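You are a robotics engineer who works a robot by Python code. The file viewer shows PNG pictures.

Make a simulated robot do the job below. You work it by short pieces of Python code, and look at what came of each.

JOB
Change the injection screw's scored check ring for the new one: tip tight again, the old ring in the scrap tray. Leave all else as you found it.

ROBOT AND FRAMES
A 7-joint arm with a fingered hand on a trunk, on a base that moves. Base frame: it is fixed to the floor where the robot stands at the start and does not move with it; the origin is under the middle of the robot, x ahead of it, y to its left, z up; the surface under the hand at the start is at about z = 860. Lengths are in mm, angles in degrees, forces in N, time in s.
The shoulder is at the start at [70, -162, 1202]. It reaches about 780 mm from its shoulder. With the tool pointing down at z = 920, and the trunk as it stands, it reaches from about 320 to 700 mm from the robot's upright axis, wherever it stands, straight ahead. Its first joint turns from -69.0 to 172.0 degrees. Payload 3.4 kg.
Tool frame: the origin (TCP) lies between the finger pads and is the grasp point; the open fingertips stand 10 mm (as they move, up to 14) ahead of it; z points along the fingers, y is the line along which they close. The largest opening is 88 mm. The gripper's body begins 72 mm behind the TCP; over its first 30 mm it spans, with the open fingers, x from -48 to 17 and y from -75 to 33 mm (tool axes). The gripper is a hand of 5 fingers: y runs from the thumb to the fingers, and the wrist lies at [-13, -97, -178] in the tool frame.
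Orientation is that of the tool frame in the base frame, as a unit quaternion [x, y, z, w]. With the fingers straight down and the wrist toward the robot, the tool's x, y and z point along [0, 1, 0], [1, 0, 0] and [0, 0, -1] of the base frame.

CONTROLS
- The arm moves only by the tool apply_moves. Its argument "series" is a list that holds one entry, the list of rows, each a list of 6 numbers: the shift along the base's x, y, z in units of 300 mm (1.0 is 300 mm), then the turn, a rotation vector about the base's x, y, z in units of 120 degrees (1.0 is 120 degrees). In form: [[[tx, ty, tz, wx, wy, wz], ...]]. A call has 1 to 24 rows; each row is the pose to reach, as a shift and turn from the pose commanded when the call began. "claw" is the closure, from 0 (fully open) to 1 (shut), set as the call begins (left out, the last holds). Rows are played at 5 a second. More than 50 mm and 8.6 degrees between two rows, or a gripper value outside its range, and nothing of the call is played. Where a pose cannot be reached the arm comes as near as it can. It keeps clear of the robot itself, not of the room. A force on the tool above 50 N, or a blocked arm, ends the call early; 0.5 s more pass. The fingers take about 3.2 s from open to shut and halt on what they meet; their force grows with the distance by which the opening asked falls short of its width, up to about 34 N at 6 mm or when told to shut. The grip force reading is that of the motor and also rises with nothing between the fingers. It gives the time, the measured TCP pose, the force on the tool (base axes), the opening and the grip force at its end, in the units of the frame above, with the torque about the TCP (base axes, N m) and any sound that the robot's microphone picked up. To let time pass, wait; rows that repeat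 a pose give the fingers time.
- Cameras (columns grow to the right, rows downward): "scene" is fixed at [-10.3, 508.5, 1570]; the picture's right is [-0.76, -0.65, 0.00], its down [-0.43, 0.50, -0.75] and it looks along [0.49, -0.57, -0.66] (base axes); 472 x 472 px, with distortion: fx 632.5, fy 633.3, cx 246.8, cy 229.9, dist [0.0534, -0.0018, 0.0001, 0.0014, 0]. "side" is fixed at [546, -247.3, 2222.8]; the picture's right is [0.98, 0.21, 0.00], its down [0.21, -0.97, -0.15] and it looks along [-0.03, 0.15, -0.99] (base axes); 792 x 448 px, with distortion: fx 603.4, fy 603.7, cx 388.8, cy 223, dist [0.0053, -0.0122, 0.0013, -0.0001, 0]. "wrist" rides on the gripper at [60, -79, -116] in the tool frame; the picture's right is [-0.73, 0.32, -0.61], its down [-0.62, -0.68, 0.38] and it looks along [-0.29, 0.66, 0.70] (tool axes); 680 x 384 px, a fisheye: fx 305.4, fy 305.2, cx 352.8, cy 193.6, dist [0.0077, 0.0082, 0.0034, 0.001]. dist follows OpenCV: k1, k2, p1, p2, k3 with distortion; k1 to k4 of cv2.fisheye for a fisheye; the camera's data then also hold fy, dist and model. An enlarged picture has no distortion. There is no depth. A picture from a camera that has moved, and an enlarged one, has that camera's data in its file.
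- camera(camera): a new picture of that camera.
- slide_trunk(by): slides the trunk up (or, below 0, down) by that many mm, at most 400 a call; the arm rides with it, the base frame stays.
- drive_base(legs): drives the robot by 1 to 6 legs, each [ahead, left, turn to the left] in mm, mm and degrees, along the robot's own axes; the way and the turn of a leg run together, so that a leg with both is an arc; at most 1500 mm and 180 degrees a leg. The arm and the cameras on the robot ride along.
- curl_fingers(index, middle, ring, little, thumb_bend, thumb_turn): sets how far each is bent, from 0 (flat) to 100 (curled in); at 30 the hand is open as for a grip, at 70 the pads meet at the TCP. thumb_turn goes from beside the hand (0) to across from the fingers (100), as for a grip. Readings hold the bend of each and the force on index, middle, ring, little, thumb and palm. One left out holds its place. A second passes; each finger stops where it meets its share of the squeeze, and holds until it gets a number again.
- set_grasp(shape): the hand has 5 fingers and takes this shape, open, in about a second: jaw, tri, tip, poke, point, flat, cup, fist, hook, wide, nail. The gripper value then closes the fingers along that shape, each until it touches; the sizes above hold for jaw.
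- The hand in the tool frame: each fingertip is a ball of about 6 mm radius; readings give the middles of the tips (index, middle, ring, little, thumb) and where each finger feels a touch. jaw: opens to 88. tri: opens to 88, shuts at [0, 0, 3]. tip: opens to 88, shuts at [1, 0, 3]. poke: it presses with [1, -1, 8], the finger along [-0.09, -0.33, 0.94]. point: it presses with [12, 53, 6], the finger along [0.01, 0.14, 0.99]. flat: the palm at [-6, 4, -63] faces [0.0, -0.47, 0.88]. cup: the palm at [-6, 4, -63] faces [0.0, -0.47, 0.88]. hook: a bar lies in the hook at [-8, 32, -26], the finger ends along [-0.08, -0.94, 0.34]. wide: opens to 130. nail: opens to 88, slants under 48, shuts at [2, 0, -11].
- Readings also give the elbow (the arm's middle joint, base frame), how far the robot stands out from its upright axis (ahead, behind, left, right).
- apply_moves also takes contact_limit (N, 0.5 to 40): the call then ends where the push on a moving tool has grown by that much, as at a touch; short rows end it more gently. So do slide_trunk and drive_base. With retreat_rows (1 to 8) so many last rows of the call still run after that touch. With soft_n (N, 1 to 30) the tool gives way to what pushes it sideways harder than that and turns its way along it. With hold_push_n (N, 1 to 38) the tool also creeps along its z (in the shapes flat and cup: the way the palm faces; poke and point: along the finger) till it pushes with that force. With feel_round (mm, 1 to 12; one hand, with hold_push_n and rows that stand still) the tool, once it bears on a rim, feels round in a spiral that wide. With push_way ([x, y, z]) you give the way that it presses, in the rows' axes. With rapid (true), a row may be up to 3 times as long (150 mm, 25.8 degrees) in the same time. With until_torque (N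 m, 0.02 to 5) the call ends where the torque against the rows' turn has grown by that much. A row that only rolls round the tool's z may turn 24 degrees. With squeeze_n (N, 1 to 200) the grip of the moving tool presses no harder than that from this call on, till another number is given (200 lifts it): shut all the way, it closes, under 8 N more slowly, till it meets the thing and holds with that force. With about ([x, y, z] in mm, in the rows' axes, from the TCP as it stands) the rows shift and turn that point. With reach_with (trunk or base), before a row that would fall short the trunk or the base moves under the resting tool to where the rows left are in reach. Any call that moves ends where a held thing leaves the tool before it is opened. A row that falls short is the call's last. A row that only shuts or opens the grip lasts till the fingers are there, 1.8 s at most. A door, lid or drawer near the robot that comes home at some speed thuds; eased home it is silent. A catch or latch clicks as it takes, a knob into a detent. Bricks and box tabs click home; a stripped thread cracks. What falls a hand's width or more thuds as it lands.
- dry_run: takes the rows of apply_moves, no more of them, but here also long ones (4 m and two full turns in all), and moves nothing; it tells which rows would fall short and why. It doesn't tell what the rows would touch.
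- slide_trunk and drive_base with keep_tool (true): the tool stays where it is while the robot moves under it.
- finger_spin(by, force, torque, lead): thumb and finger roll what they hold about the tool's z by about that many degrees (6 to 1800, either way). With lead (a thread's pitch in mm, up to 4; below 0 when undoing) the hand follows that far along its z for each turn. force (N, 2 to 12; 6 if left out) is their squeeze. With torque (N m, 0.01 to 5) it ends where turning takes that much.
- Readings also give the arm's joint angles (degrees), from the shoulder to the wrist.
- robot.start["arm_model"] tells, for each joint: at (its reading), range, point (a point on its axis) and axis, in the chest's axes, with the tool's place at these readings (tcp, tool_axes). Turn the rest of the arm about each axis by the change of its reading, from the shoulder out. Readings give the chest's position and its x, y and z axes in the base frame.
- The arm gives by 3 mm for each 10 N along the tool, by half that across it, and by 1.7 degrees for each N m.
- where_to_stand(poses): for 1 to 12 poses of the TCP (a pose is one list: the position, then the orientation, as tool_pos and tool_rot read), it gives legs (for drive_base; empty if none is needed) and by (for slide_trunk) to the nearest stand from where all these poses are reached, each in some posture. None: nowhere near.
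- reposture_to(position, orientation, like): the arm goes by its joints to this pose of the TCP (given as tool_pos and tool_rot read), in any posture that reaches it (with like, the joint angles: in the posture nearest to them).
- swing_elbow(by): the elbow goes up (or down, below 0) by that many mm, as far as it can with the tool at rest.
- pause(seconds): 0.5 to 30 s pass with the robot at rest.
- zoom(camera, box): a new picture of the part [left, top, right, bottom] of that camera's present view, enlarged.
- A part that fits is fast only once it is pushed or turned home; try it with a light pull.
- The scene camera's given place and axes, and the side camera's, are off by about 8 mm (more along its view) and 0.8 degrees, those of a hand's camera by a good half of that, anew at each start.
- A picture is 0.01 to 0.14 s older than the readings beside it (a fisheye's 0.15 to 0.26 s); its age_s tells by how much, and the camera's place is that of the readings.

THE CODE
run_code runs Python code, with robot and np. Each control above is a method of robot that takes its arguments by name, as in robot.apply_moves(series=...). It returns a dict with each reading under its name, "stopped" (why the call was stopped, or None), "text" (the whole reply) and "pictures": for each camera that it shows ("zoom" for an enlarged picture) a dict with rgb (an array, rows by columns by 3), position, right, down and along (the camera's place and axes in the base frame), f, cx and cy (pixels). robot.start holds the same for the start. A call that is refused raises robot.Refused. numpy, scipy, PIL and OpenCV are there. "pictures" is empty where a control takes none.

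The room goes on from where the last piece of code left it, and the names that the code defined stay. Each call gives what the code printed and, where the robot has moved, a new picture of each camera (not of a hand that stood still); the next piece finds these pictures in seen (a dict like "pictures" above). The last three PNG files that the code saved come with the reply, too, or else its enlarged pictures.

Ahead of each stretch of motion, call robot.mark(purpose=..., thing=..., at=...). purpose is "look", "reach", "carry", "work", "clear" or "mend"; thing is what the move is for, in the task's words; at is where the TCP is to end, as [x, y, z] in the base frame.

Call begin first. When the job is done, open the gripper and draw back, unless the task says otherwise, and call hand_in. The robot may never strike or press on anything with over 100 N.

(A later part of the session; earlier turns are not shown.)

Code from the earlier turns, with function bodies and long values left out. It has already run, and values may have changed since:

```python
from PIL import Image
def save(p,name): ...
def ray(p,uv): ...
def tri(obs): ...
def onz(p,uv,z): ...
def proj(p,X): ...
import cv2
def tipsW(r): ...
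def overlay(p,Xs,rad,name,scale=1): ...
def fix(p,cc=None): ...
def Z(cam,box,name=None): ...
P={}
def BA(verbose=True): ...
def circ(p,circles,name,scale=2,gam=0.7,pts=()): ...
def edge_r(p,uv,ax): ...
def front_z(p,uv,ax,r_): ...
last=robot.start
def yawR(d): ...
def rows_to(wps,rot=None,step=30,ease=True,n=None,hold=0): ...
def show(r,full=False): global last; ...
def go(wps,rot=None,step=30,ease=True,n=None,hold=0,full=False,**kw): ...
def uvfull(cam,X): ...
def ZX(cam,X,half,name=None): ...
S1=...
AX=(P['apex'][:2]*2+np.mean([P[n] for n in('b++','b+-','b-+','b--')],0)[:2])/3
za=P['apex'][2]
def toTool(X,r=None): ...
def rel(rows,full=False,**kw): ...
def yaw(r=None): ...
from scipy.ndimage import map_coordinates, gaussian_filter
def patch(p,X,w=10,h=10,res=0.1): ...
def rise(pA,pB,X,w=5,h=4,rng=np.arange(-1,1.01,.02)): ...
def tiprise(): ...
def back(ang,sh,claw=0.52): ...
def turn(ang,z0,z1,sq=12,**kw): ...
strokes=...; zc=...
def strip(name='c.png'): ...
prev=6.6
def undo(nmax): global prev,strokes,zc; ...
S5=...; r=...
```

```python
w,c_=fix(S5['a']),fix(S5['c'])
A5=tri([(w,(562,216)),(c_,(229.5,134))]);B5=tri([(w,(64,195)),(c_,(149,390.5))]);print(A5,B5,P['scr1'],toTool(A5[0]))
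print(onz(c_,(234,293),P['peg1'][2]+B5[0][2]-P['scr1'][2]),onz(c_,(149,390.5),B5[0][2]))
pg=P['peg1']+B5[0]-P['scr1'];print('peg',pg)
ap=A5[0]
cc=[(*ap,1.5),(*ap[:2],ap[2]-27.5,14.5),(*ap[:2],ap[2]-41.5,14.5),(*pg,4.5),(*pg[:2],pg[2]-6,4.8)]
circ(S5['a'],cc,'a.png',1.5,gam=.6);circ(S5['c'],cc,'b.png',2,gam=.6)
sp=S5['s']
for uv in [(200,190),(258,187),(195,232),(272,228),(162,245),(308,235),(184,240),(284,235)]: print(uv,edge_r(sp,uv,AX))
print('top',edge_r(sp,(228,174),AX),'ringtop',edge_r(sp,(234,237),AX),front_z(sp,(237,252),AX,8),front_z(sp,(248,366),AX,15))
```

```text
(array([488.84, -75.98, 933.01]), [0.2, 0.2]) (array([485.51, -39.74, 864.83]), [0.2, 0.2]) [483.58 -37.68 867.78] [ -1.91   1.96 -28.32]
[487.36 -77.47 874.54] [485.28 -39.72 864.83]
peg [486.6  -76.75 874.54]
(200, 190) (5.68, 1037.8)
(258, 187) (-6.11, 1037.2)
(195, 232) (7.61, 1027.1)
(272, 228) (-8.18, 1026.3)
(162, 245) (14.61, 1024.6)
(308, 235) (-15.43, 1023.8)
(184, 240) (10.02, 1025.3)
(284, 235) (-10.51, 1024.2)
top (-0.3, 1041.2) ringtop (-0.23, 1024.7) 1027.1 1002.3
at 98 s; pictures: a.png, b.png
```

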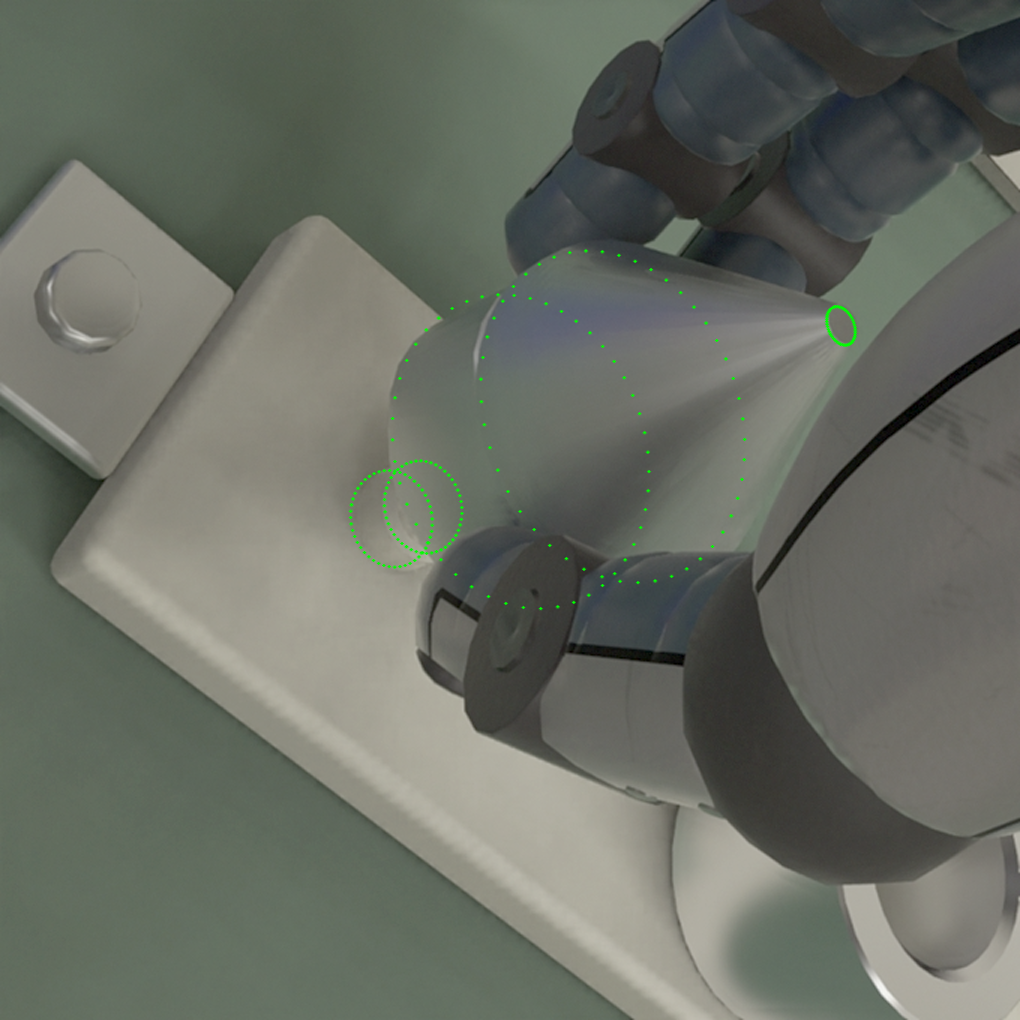

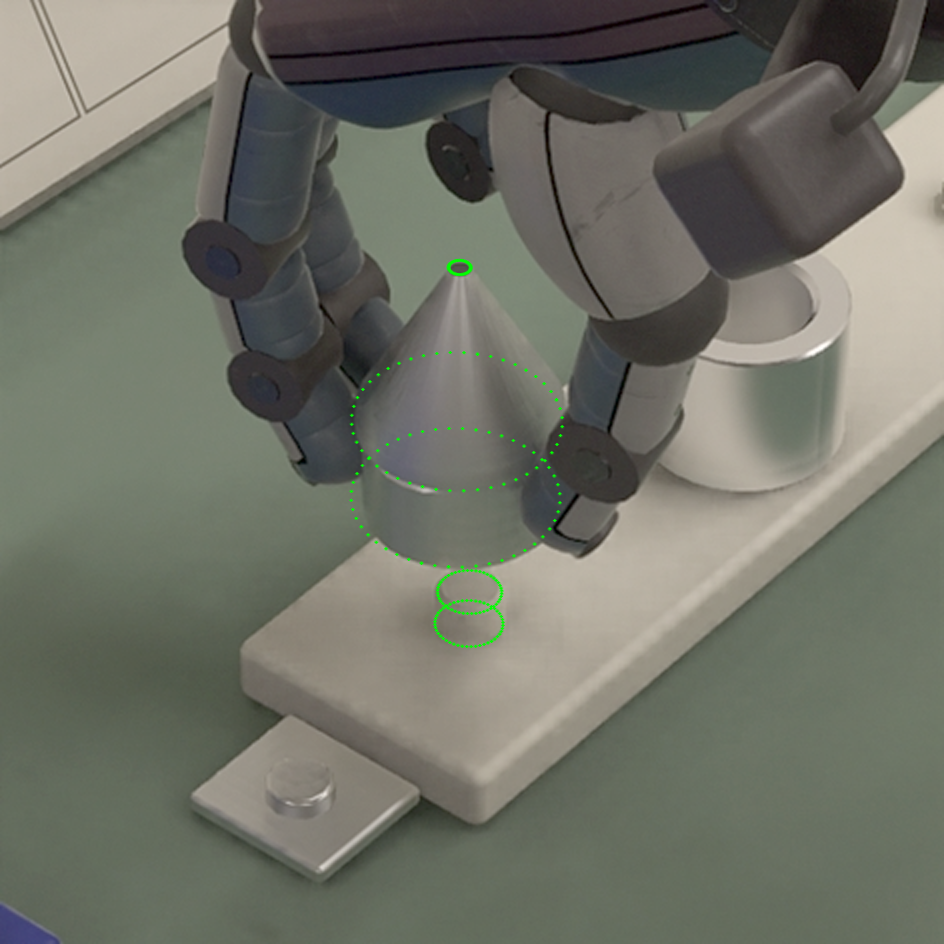

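```python
r=rel([(-.7,-.5,-4,0),(-1.3,-.9,-9,0),(-1.3,-.9,-13,0),(-1.3,-.9,-16,0),(-1.3,-.9,-18.5,0),(-1.3,-.9,-21,0),(-1.3,-.9,-22.5,0),(-1.3,-.9,-23.7,0)],full=True,contact_limit=4)
a=ZX('wrist',(485,-75,885),80,'a.png');b=ZX('scene',(485,-75,890),40,'b.png')
```

```text
time_s: 100.8
tool_pos: [483.4, -74.5, 882.1]
tool_rot: [0.675, 0.738, -0.002, 0.0]
wrist_force: [-0.8, -0.5, -0.2]
wrist_torque: [0.0, -0.03, -0.01]
grip_width: 21.4
grip_force: 11.6
shape: tri
bend: [60.0, 60.0, 100.0, 100.0, 60.0, 100.0]
finger forces: [6.1, 5.0, 0.0, 0.0, 11.0, 0.0]
fingertips: [[7.7, 15.9, 3.3], [-7.6, 17.1, 3.1], [-21.6, -4.2, -55.1], [-31.5, -4.9, -59.4], [0.0, -17.0, 2.1]]
touch: [[5.8, 13.0, 3.2], [-5.9, 13.9, 3.0], -, -, [0.0, -13.4, 2.4]]
joint angles: [84.0, 37.2, -113.5, 115.3, 32.9, -65.2, 93.7]
elbow: [329.7, -325.1, 1167.9]
joints allow a turn about the tool's z of: [120.0, -50.0]
trunk travel left (down, up): [-692.0, 248.0]
robot x, y, heading: [-3.5, -0.0, -0.1]
stands out: [534.0, 261.0, 261.0, 399.0]
chest position: [0.5, -0.9, 1205.8]
chest axes: [[1.0, 0.0, -0.0009], [0.0, 1.0, 0.0015], [0.0009, -0.0015, 1.0]]
stopped in row 8: the force on the tool changed by as much as was asked; the commanded pose now lies on the row's line, as far along as the tool got
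at 101 s; pictures: scene, wrist, side, a.png, b.png
```

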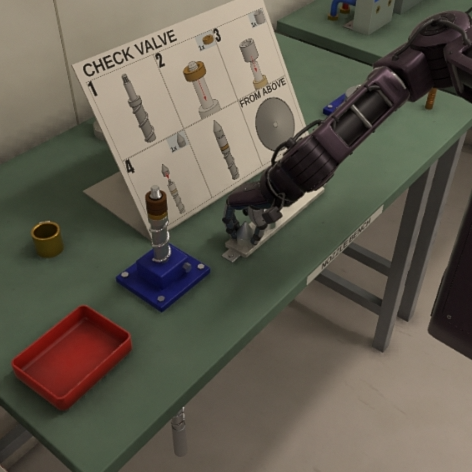

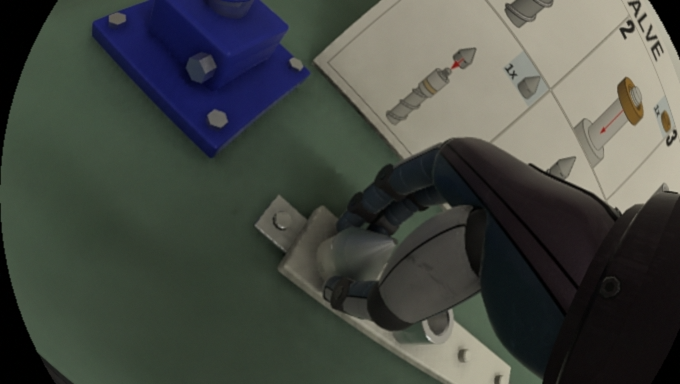

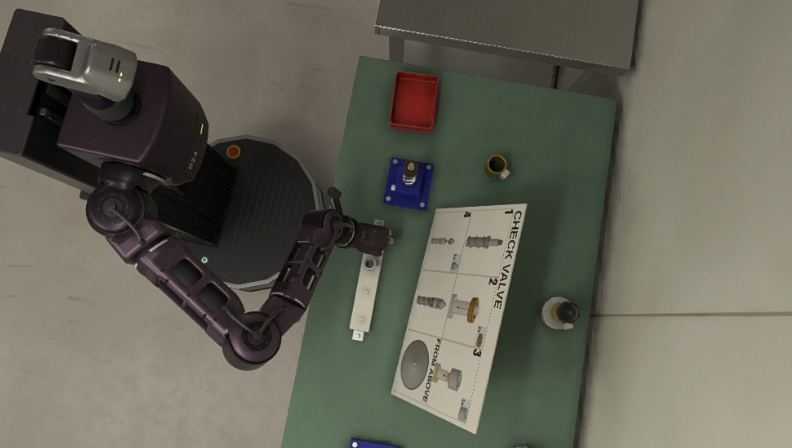

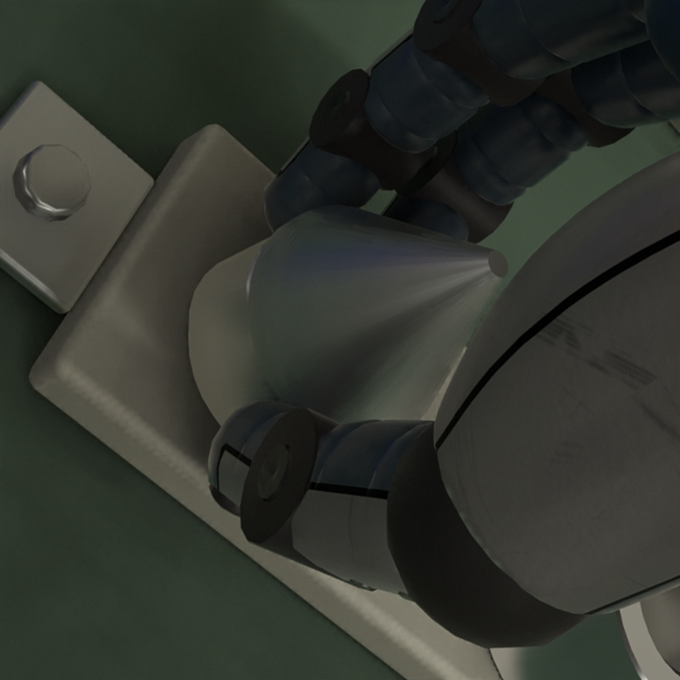

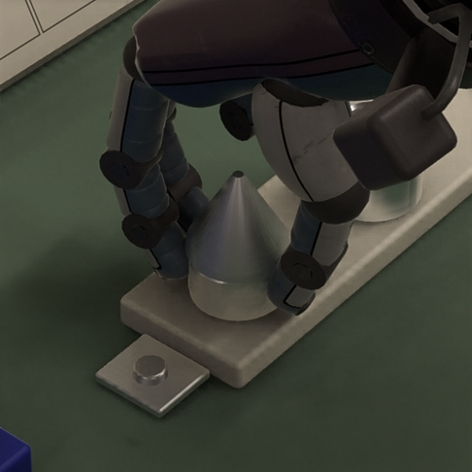

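```python
TIP_TCP=np.array([484.2,-74.9,882.0])
robot.mark(purpose='clear',thing='screw tip',at=[484,-75,935])
r=rel([(0,0,0,0),(0,0,6,0),(0,0,24,0),(0,0,50,0)],claw=0.48)
robot.mark(purpose='reach',thing='scored check ring',at=[530,66,1019])
r=go([(490,-60,1010),(512,5,1075),(529.7,66.2,1075),(529.7,66.2,1019)],yawR(35),n=15,full=True)
S6=dict(a=ZX('wrist',(*AX,1020),80,'a.png'),c=ZX('scene',(*AX,1025),40,'b.png'));T6=tipsW(r)
circ(S6['a'],[(*AX,1025.3,15)],'a.png',1,pts=T6[[0,1,4]]);circ(S6['c'],[(*AX,1025.3,15)],'b.png',1.5,pts=T6[[0,1,4]])
```

```text
{'stopped': None, 'time_s': 103.1, 'tool_pos': [483.9, -75.1, 933.4], 'tool_rot': [0.675, 0.738, -0.002, -0.001], 'wrist_force': [0.3, 0.5, 0.0], 'wrist_torque': [0.02, -0.02, -0.03], 'grip_width': 45.2, 'grip_force': 0.1, 'finger forces': [0.0, 0.0, 0.0, 0.0, 0.0, 0.0]}
time_s: 106.4
tool_pos: [529.1, 66.5, 1017.4]
tool_rot: [0.461, 0.887, 0.0, -0.001]
wrist_force: [-0.8, 0.0, 0.1]
wrist_torque: [0.01, -0.04, -0.01]
grip_width: 45.2
grip_force: 0.1
shape: tri
bend: [49.0, 49.0, 95.0, 96.0, 50.0, 100.0]
finger forces: [0.0, 0.1, 0.0, 0.1, 0.0, 0.0]
fingertips: [[6.4, 29.0, 3.1], [-7.4, 29.5, 3.4], [-21.3, -5.4, -47.5], [-30.2, -7.6, -52.1], [-0.3, -27.7, 1.6]]
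joint angles: [98.6, 20.0, -103.2, 97.8, 67.1, -53.2, 53.8]
elbow: [365.2, -244.6, 1243.2]
joints allow a turn about the tool's z of: [100.0, -90.0]
trunk travel left (down, up): [-692.0, 248.0]
robot x, y, heading: [-3.5, -0.0, -0.1]
stands out: [584.0, 261.0, 261.0, 305.0]
chest position: [1.2, -1.8, 1205.0]
chest axes: [[1.0, 0.0, -0.0011], [0.0, 1.0, 0.001], [0.0011, -0.001, 1.0]]
at 106 s; pictures: scene, wrist, side, a.png, b.png
```

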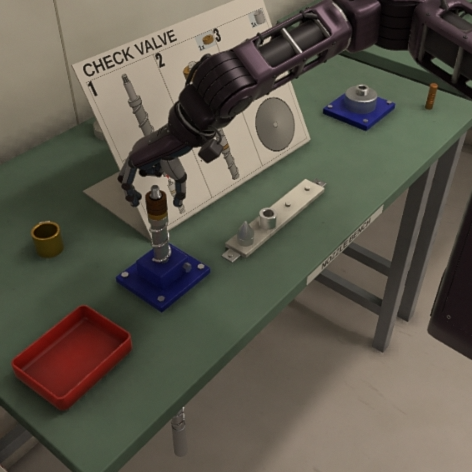

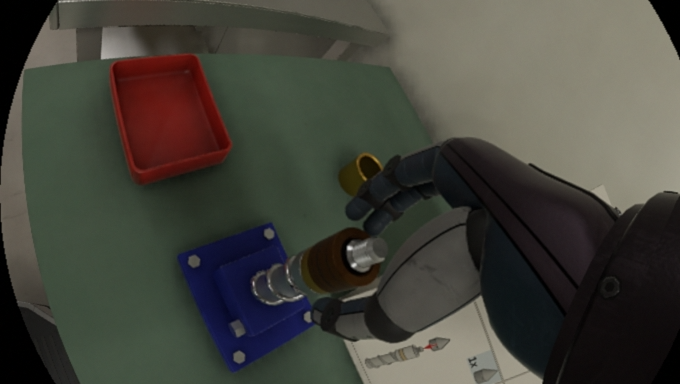

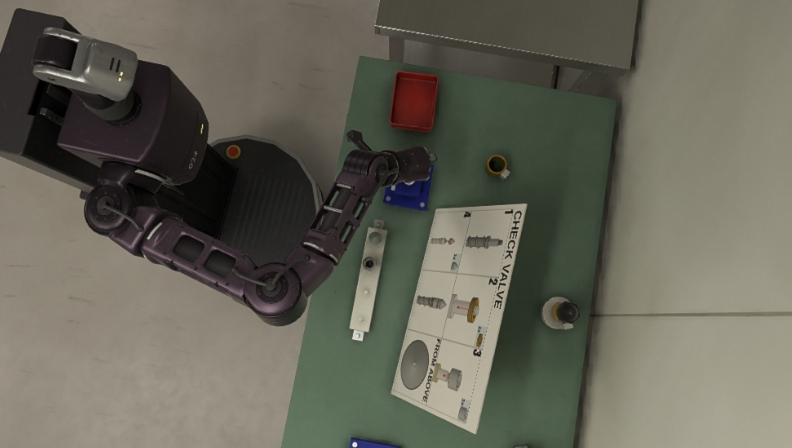

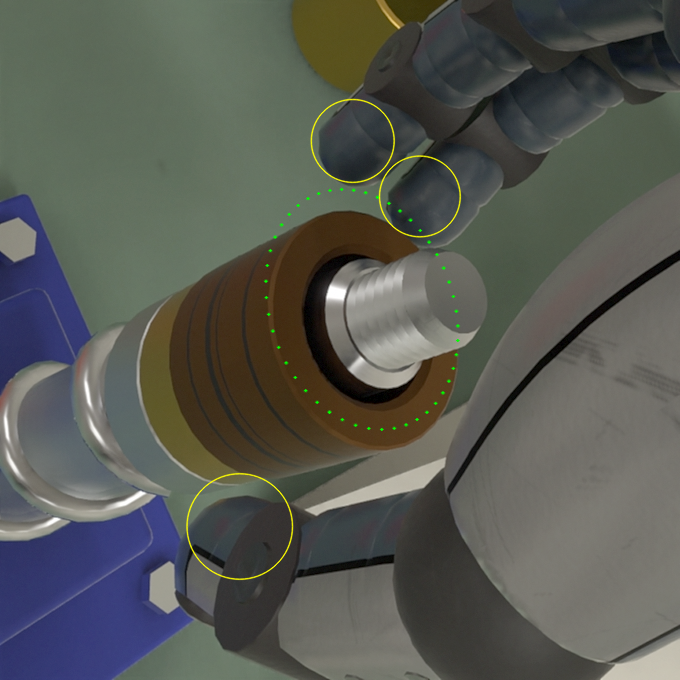

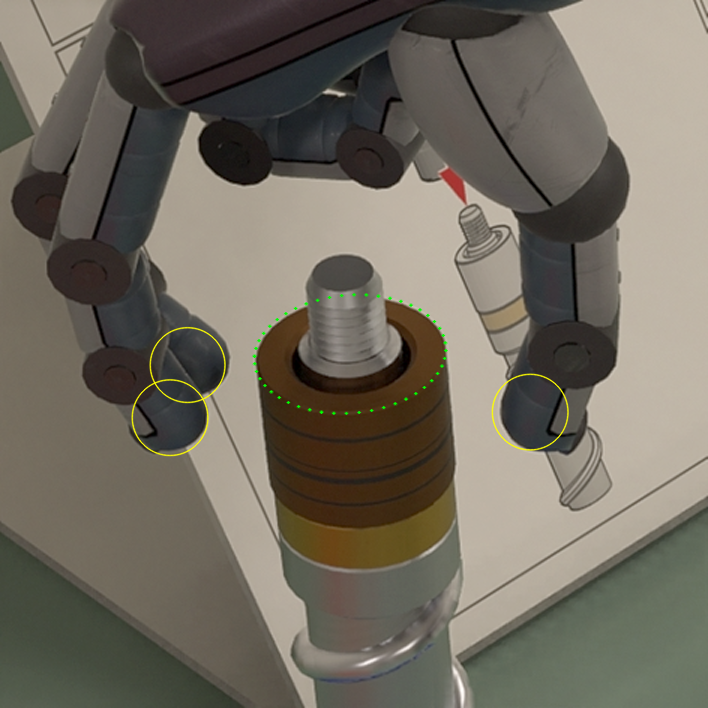

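```python
robot.mark(purpose='carry',thing='scored check ring',at=[507,254,879])
r=rel([(0,0,0,0)],claw=1,squeeze_n=12);print(r['fingertips'])
r=rel([(0,0,z_,0) for z_ in (4,9,14,19,24,29,34,39,44)],contact_limit=10);print(r['text'][-200:])
b=ZX('scene',(*AX,1035),50,'b.png')
p0=np.array(last['tool_pos'])
print(robot.dry_run(series=[rows_to([(528,80,1075),(509,245,1020),(507,254,879)],yawR(50),n=16)])['text'])
t_=ZX('side',(507,254,880),45,'c.png')
```

```text
{'stopped': None, 'time_s': 108.1, 'tool_pos': [529.2, 66.9, 1017.5], 'tool_rot': [0.461, 0.887, 0.0, -0.001], 'wrist_force': [0.6, 0.9, 0.2], 'wrist_torque': [0.02, -0.01, 0.03], 'grip_width': 23.1, 'grip_force': 8.7, 'finger forces': [4.1, 5.3, 0.0, 0.0, 7.5, 0.0]}
mean force: [0.33, 0.32, 0.23]
touch: [[5.4, 13.4, 2.8], [-6.3, 13.5, 2.9], -, -, [-1.3, -16.7, 2.7]]
[[7.1, 16.7, 3.4], [-6.1, 17.0, 3.0], [-21.1, -6.0, -49.2], [-30.4, -7.3, -55.1], [0.5, -19.6, 2.2]]
{'stopped': None, 'time_s': 110.3, 'tool_pos': [529.8, 67.4, 1063.2], 'tool_rot': [0.461, 0.887, 0.0, -0.001], 'wrist_force': [-0.7, -0.4, -0.7], 'wrist_torque': [0.01, -0.01, 0.0], 'grip_width': 20.7, 'grip_force': 11.7, 'finger forces': [5.1, 6.9, 0.1, 0.0, 11.2, 0.0]}
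touch: [[4.7, 12.2, 3.3], [-5.7, 13.1, 3.7], -, -, [-0.9, -15.7, 3.2]]
48.0]
robot x, y, heading: [-3.5, -0.0, -0.1]
stands out: [577.0, 261.0, 261.0, 305.0]
chest position: [1.2, -1.7, 1205.0]
chest axes: [[1.0, 0.0, -0.0011], [0.0, 1.0, 0.0009], [0.0011, -0.0009, 1.0]]
every row is in reach
fingertips at the last pose, as now bent (base frame): [[510.0, 270.0, 875.0], [522.0, 261.0, 874.0], [520.0, 237.0, 933.0], [527.0, 230.0, 937.0], [494.0, 239.0, 875.0]]
at 110 s; pictures: scene, wrist, side, b.png, c.png
```

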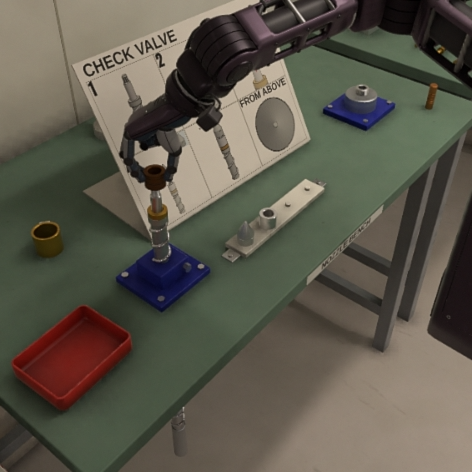

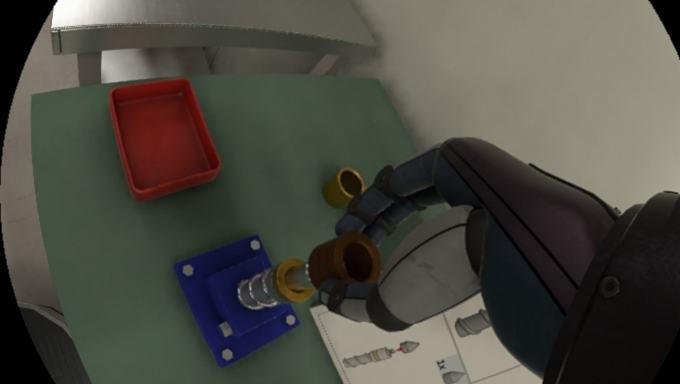

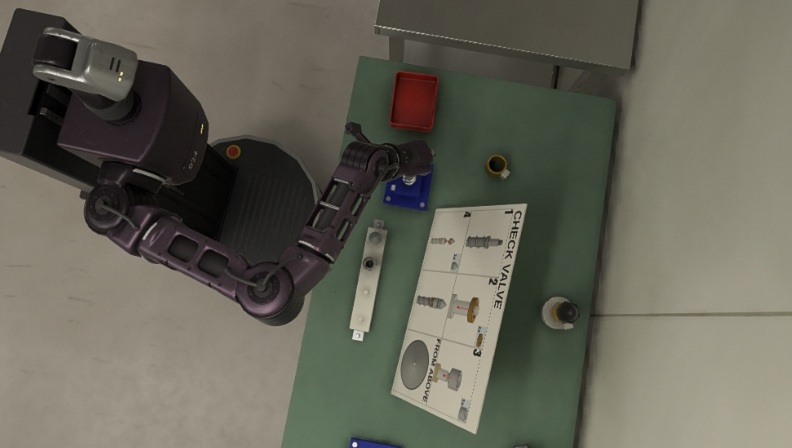

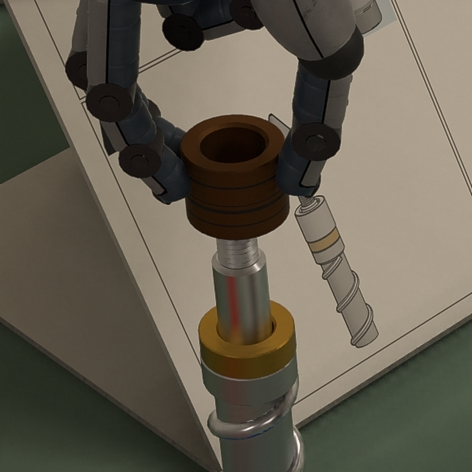

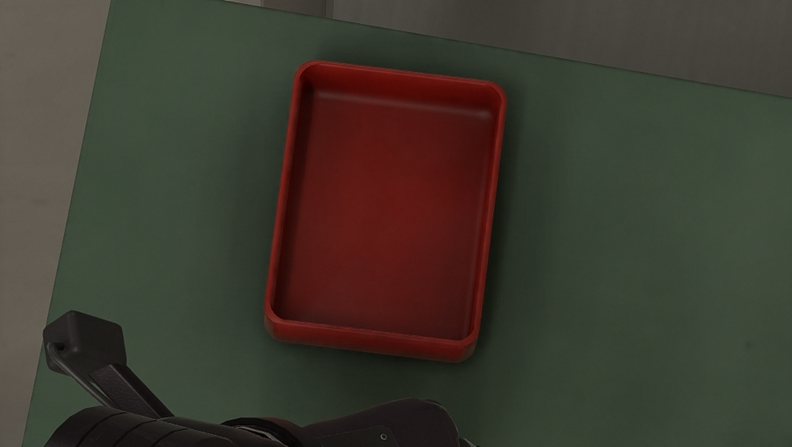

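```python
print(onz(fix(t_),(386,200),885))
r=go([(528,85,1073),(507,245,1020),(505,255,890)],yawR(43),n=15)
r=rel([(0,0,-z_,0) for z_ in (4,7,9,11,13,15)],contact_limit=3);print(r['text'][-200:])
b=ZX('scene',(505,255,880),60,'b.png');a=ZX('wrist',(505,255,875),110,'a.png')
```

```text
[499.46 261.54 885.  ]
{'stopped': None, 'time_s': 113.7, 'tool_pos': [505.0, 256.2, 886.5], 'tool_rot': [0.401, 0.916, 0.0, -0.002], 'wrist_force': [0.0, -0.1, -1.7], 'wrist_torque': [0.01, -0.02, 0.02], 'grip_width': 20.7, 'grip_force': 12.2, 'finger forces': [5.1, 7.0, 0.0, 0.0, 11.1, 0.1]}
touch: [[4.3, 11.9, 3.6], [-5.8, 13.3, 3.6], -, -, [-0.2, -16.1, 3.1]]
{'stopped': "stopped in row 4: the force on the tool changed by as much as was asked; the commanded pose now lies on the row's line, as far along as the tool got", 'time_s': 115.0, 'tool_pos': [504.9, 255.2, 882.4], 'tool_rot': [0.401, 0.916, 0.0, 0.0], 'wrist_force': [0.0, -0.3, 0.1], 'wrist_torque': [-0.03, 0.01, -0.01], 'grip_width': 20.7, 'grip_force': 11.6, 'finger forces': [5.2, 7.2, 0.0, 0.0, 11.2, 0.1]}
touch: [[5.6, 12.2, 3.3], [-6.3, 13.1, 3.6], -, -, [0.2, -15.9, 2.9]]
-0.001], [0.0, 1.0, 0.0001], [0.001, -0.0001, 1.0]]
stopped in row 4: the force on the tool changed by as much as was asked; the commanded pose now lies on the row's line, as far along as the tool got
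at 115 s; pictures: scene, wrist, side, b.png, a.png
```

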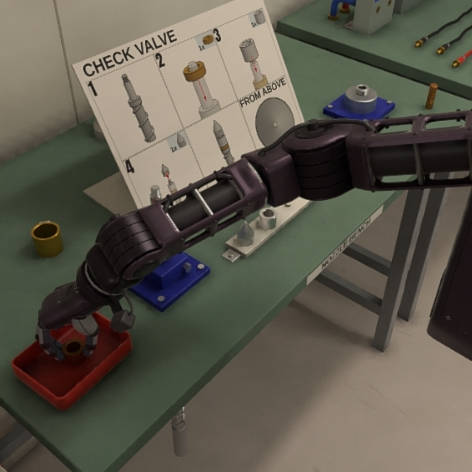

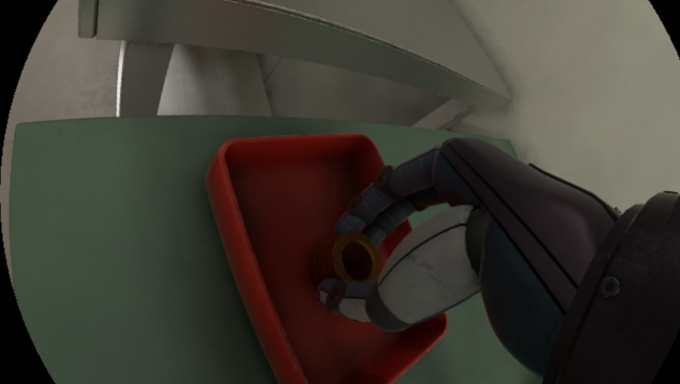

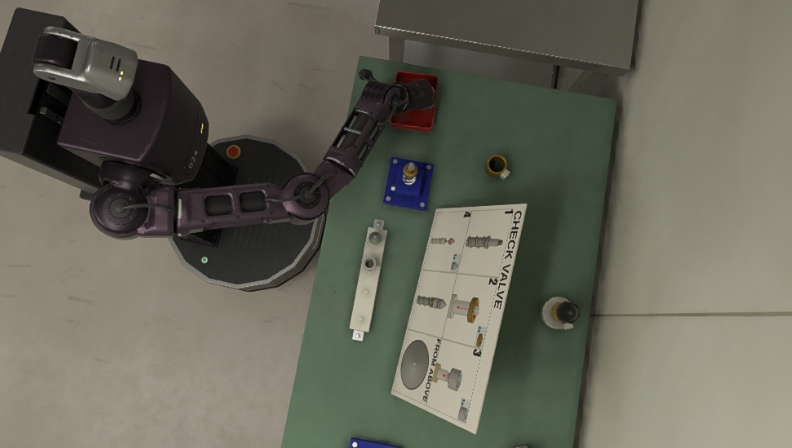

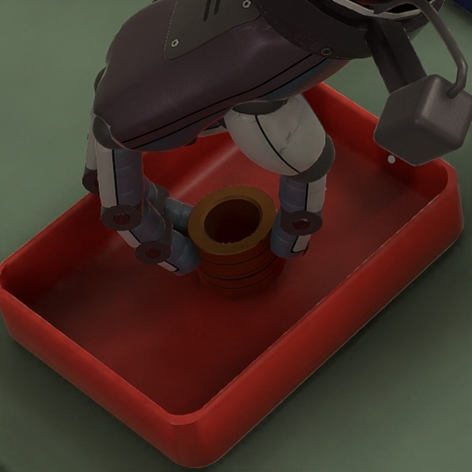

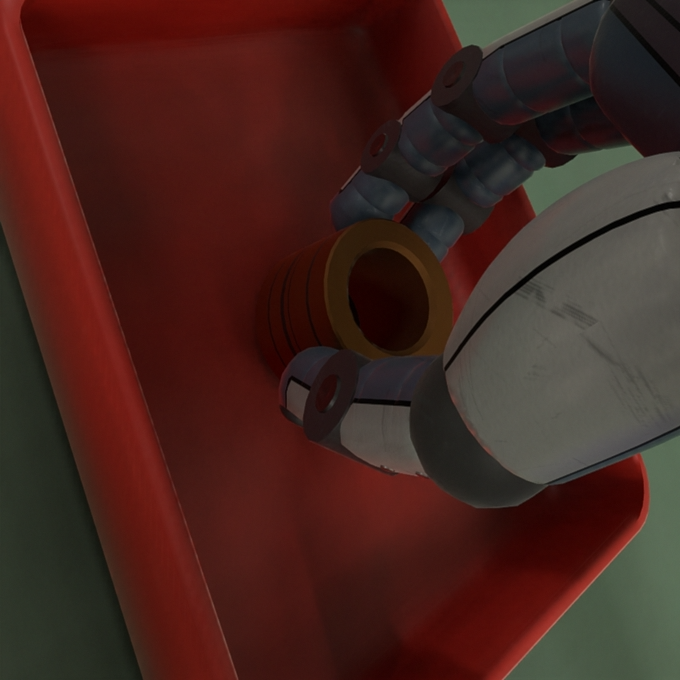

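```python
robot.mark(purpose='clear',thing='scored check ring',at=[505,255,930])
r=rel([(0,0,0,0),(0,0,6,0),(0,0,22,0),(0,0,48,0)],claw=0.5)
robot.mark(purpose='reach',thing='new check ring',at=[483,-132,888])
r=go([(500,240,1020),(485,160,1078),(480,-10,1075),(483,-132.4,975),(483,-132.4,888)],yawR(5),n=21,full=True)
S7=dict(a=ZX('wrist',(483,-132,890),80,'a.png'),c=ZX('scene',(483,-132,890),40,'b.png'));T7=tipsW(r)
circ(S7['a'],[(*P['ring'],15)],'a.png',1,pts=T7[[0,1,4]]);circ(S7['c'],[(*P['ring'],15)],'b.png',1.5,pts=T7[[0,1,4]])
```

```text
{'stopped': None, 'time_s': 117.0, 'tool_pos': [504.2, 253.6, 931.7], 'tool_rot': [0.398, 0.918, 0.0, 0.0], 'wrist_force': [0.1, -0.9, -0.1], 'wrist_torque': [-0.01, 0.01, 0.0], 'grip_width': 44.1, 'grip_force': 0.1, 'finger forces': [0.0, 0.0, 0.1, 0.0, 0.1, 0.0]}
time_s: 121.8
tool_pos: [482.1, -131.8, 886.3]
tool_rot: [0.677, 0.736, 0.0, 0.001]
wrist_force: [1.2, 0.2, -0.3]
wrist_torque: [0.01, -0.02, -0.02]
grip_width: 44.1
grip_force: 0.1
shape: tri
bend: [50.0, 50.0, 95.0, 96.0, 49.0, 100.0]
finger forces: [0.0, 0.0, 0.1, 0.0, 0.0, 0.0]
fingertips: [[7.4, 27.4, 2.7], [-6.7, 27.9, 3.9], [-21.1, -6.1, -46.2], [-30.1, -6.8, -52.3], [0.5, -29.0, 2.4]]
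joint angles: [81.8, 48.2, -110.3, 117.6, 32.2, -61.4, 86.1]
elbow: [290.8, -375.1, 1165.2]
joints allow a turn about the tool's z of: [120.0, -40.0]
trunk travel left (down, up): [-692.0, 248.0]
robot x, y, heading: [-3.5, -0.0, -0.1]
stands out: [539.0, 261.0, 261.0, 445.0]
chest position: [1.7, -1.7, 1206.1]
chest axes: [[1.0, 0.0, -0.0008], [0.0, 1.0, 0.0015], [0.0008, -0.0015, 1.0]]
at 122 s; pictures: scene, wrist, side, a.png, b.png
```

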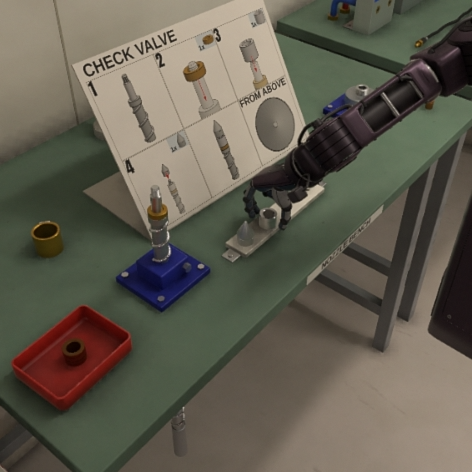

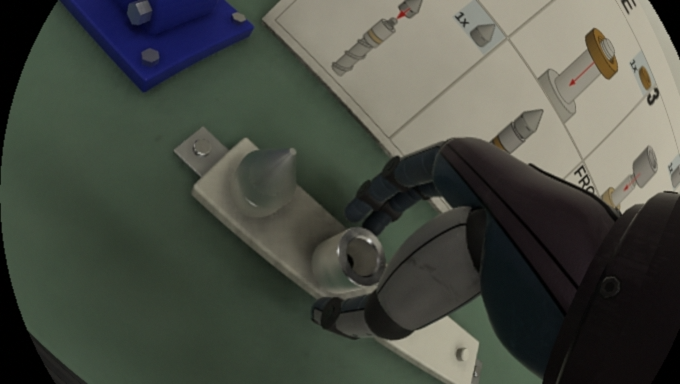

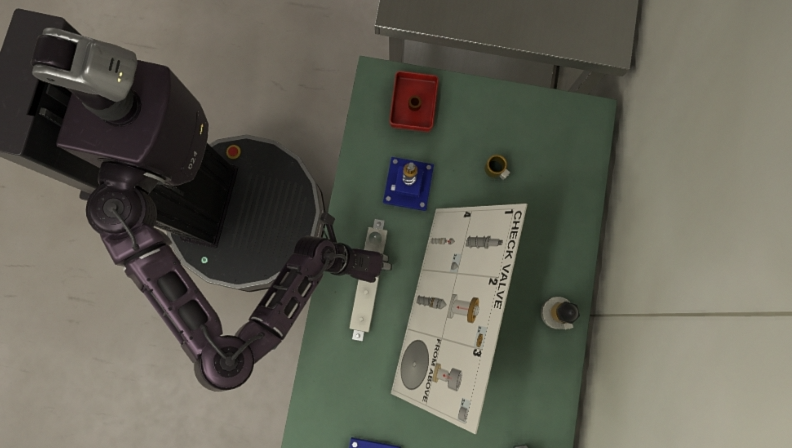

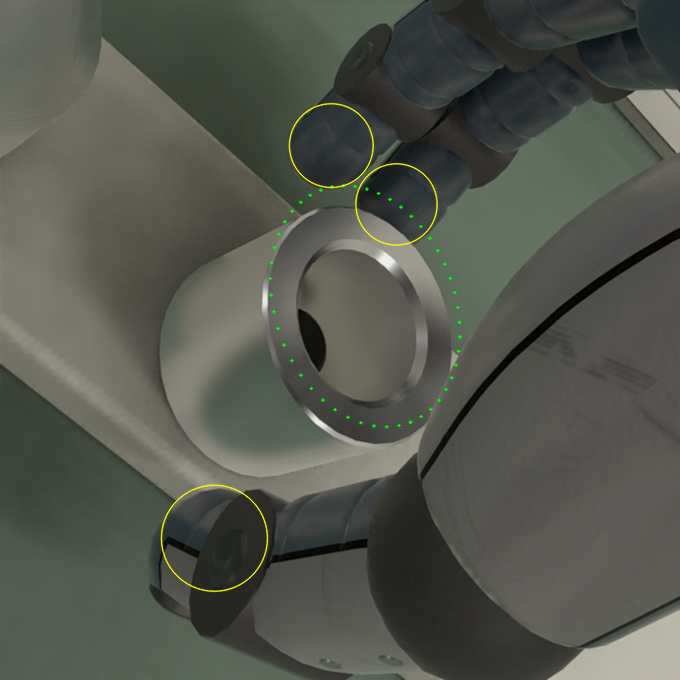

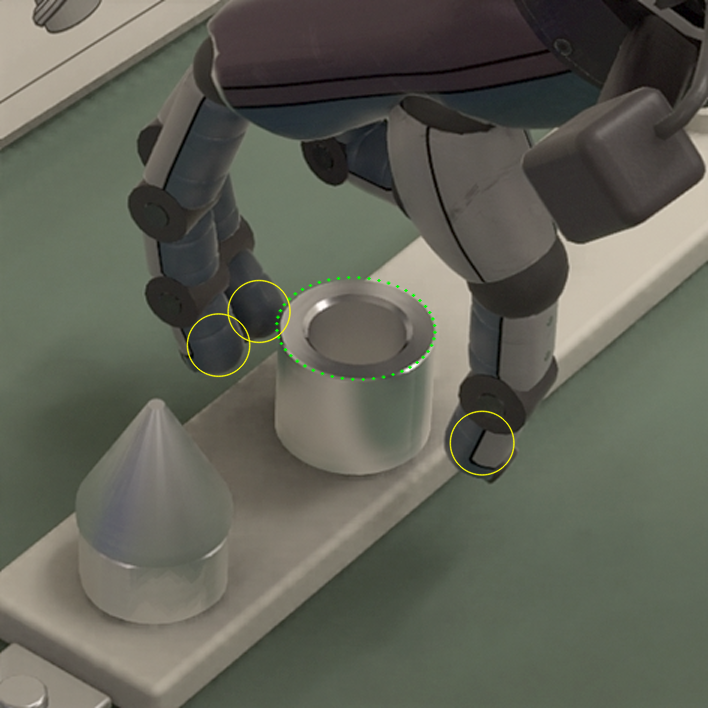

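```python
robot.mark(purpose='carry',thing='new check ring',at=[530,66,1016])
r=rel([(0,0,0,0)],claw=1,squeeze_n=12);print(r['fingertips'])
r=go([(482.5,-132,960),(503,-40,1078),(529.7,66.5,1084),(529.7,66.5,1066)],yawR(35),n=16,full=True)
S8=dict(a=ZX('wrist',(*AX,1050),80,'a.png'),c=ZX('scene',(*AX,1045),40,'b.png'));r8=r
```

```text
{'stopped': None, 'time_s': 123.2, 'tool_pos': [483.4, -130.4, 886.7], 'tool_rot': [0.677, 0.736, 0.0, 0.001], 'wrist_force': [1.3, -0.4, -0.4], 'wrist_torque': [0.0, -0.04, 0.04], 'grip_width': 23.5, 'grip_force': 8.0, 'finger forces': [2.6, 5.6, 0.1, 0.0, 7.1, 0.0]}
mean force: [0.84, 0.05, 0.16]
touch: [[4.5, 12.9, 2.8], [-6.5, 13.8, 3.7], -, -, [-1.5, -13.7, 1.7]]
[[6.3, 16.9, 3.5], [-7.6, 16.9, 4.1], [-21.3, -6.2, -50.3], [-29.9, -6.7, -55.0], [0.3, -18.3, 1.9]]
time_s: 126.8
tool_pos: [530.4, 64.8, 1067.0]
tool_rot: [0.461, 0.887, 0.0, -0.002]
wrist_force: [0.3, 0.2, -0.6]
wrist_torque: [-0.01, -0.01, -0.01]
grip_width: 21.9
grip_force: 11.7
shape: tri
bend: [62.0, 59.0, 100.0, 100.0, 59.0, 100.0]
finger forces: [4.1, 7.1, 0.1, 0.1, 10.0, 0.0]
fingertips: [[7.1, 14.5, 2.2], [-7.6, 16.9, 4.1], [-21.4, -3.2, -55.3], [-30.7, -5.2, -58.9], [0.3, -18.3, 1.9]]
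touch: [[4.4, 12.1, 2.6], [-7.6, 14.6, 4.0], -, -, [-1.0, -14.0, 1.6]]
joint angles: [102.6, 20.5, -99.1, 96.9, 74.0, -57.3, 49.4]
elbow: [361.3, -243.5, 1266.1]
joints allow a turn about the tool's z of: [90.0, -80.0]
trunk travel left (down, up): [-692.0, 248.0]
robot x, y, heading: [-3.5, -0.0, -0.1]
stands out: [579.0, 261.0, 261.0, 305.0]
chest position: [1.1, -0.4, 1206.2]
chest axes: [[1.0, 0.0, -0.0011], [0.0, 1.0, 0.0009], [0.0011, -0.0009, 1.0]]
at 127 s; pictures: scene, wrist, side, a.png, b.png
```

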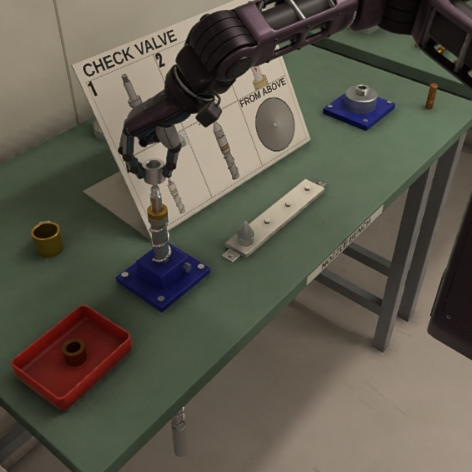

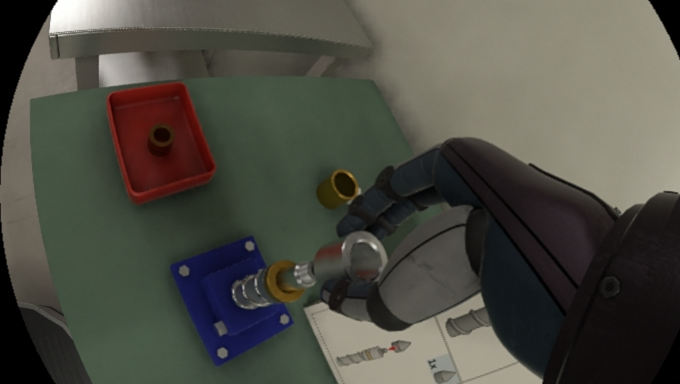

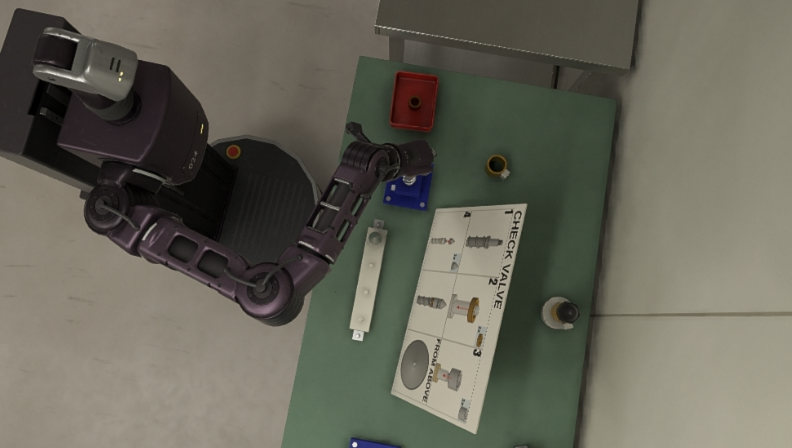

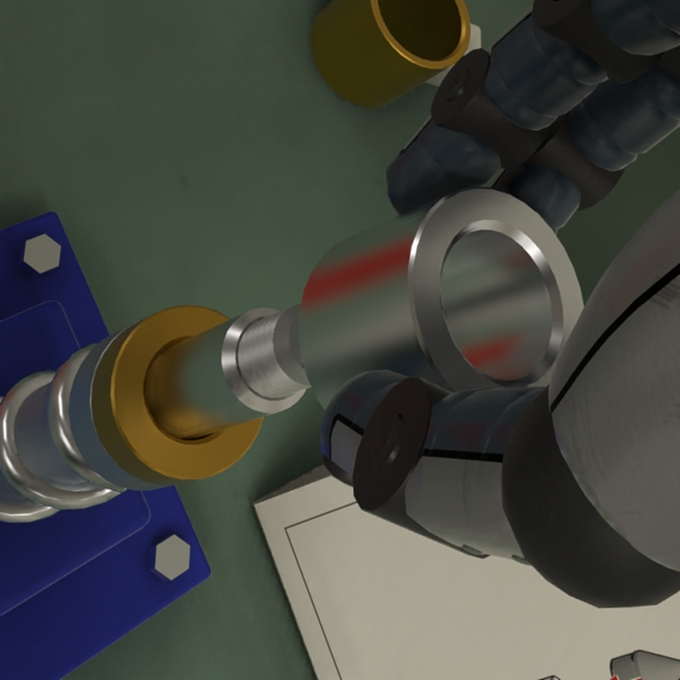

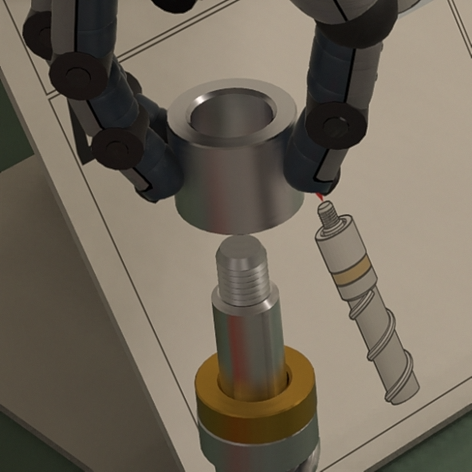

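```python
w,c_=fix(S8['a']),fix(S8['c'])
A=tri([(w,(501,302)),(c_,(232,112.5))]);B=tri([(w,(267,360)),(c_,(245,297))]);print(A,B)
ap=A[0];sp_=B[0]
cc=[(*ap,15),(*ap,10.3),(*ap[:2],ap[2]-23.5,15),(*sp_,8),(*sp_[:2],sp_[2]+14.3,4.8)]
circ(S8['a'],cc,'a.png',1.4,gam=.6);circ(S8['c'],cc,'b.png',2,gam=.6)
```

```text
(array([ 534.38,   60.68, 1073.39]), [0.4, 0.4]) (array([ 529.84,   65.3 , 1024.23]), [1.0, 1.0])
at 127 s; pictures: a.png, b.png
```

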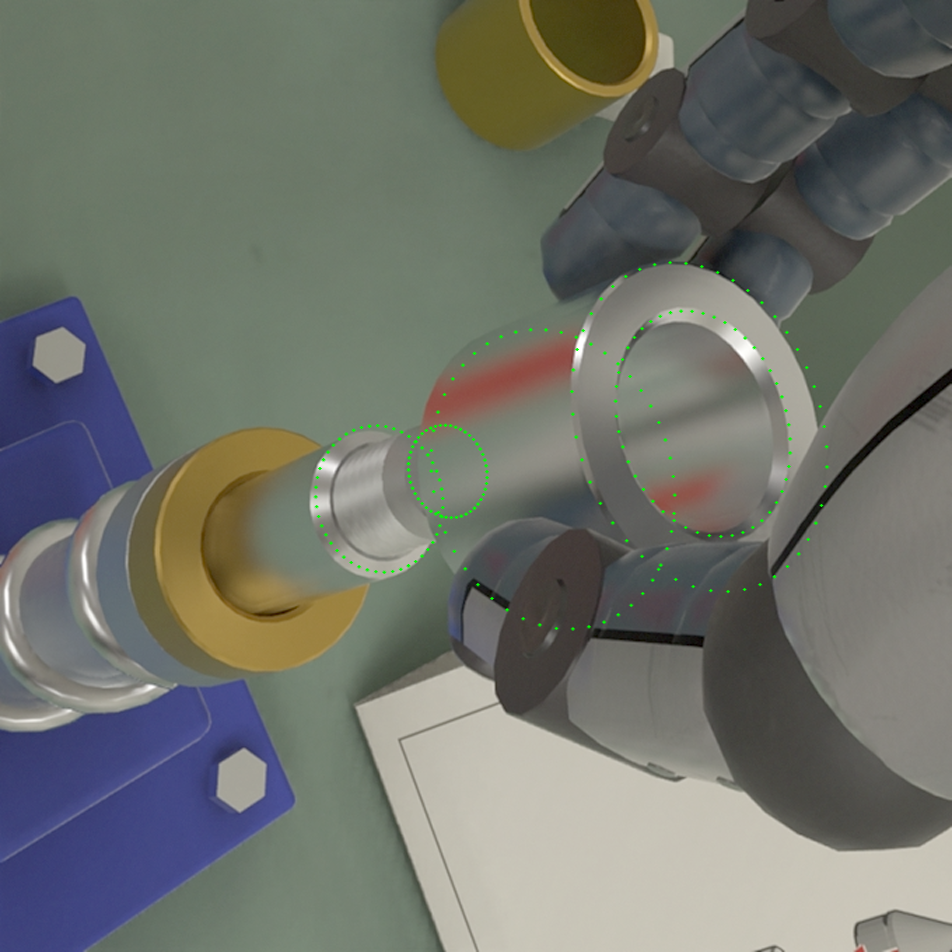

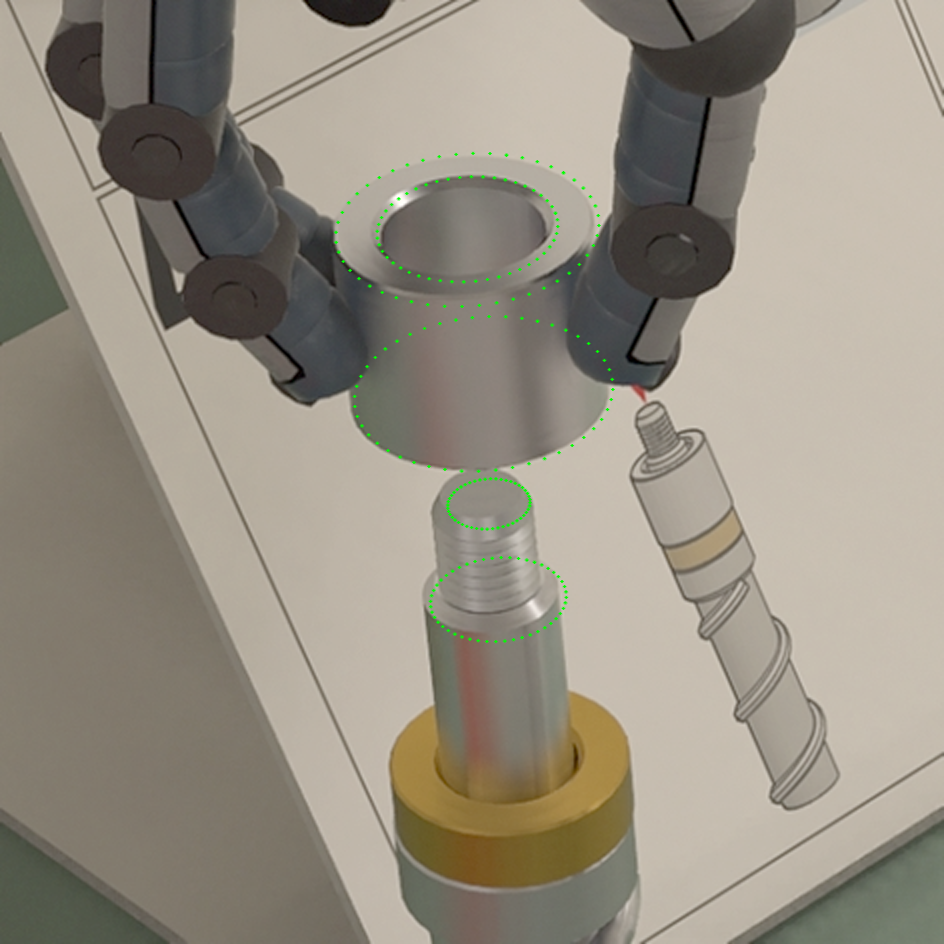

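```python
print(onz(c_,(232,112.5),1076),onz(c_,(241,247),1041.2))
rows=[(-.6,1.5,-3,0)]+[(-1.1,2.6,-z_,0) for z_ in (7,11,15,19,22,25,28,32,36,40,44,47,49,51,52.5)]
r=rel(rows,contact_limit=6,full=True)
a=ZX('wrist',(*AX,1020),80,'a.png');b=ZX('scene',(*AX,1025),40,'b.png')
```

```text
[ 532.19   62.82 1076.  ] [ 528.9    66.82 1041.2 ]
time_s: 130.3
tool_pos: [527.9, 68.5, 1014.8]
tool_rot: [0.462, 0.887, 0.002, -0.001]
wrist_force: [0.8, -0.5, 1.2]
wrist_torque: [0.0, -0.01, -0.03]
grip_width: 21.8
grip_force: 12.0
shape: tri
bend: [62.0, 59.0, 100.0, 100.0, 59.0, 100.0]
finger forces: [3.9, 7.7, 0.1, 0.0, 10.6, 0.1]
fingertips: [[7.1, 14.5, 2.2], [-7.8, 15.9, 4.0], [-21.4, -3.2, -55.3], [-30.7, -5.2, -58.9], [0.3, -18.3, 1.9]]
touch: [[3.9, 11.7, 3.0], [-7.3, 14.0, 4.5], -, -, [-1.0, -14.4, 1.4]]
joint angles: [96.7, 20.0, -101.4, 97.7, 65.8, -54.6, 53.6]
elbow: [369.0, -240.6, 1230.1]
joints allow a turn about the tool's z of: [100.0, -90.0]
trunk travel left (down, up): [-692.0, 248.0]
robot x, y, heading: [-3.5, -0.0, -0.1]
stands out: [577.0, 261.0, 261.0, 304.0]
chest position: [0.8, -0.5, 1206.2]
chest axes: [[1.0, 0.0, -0.0009], [0.0, 1.0, 0.001], [0.0009, -0.001, 1.0]]
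at 130 s; pictures: scene, wrist, side, a.png, b.png
```

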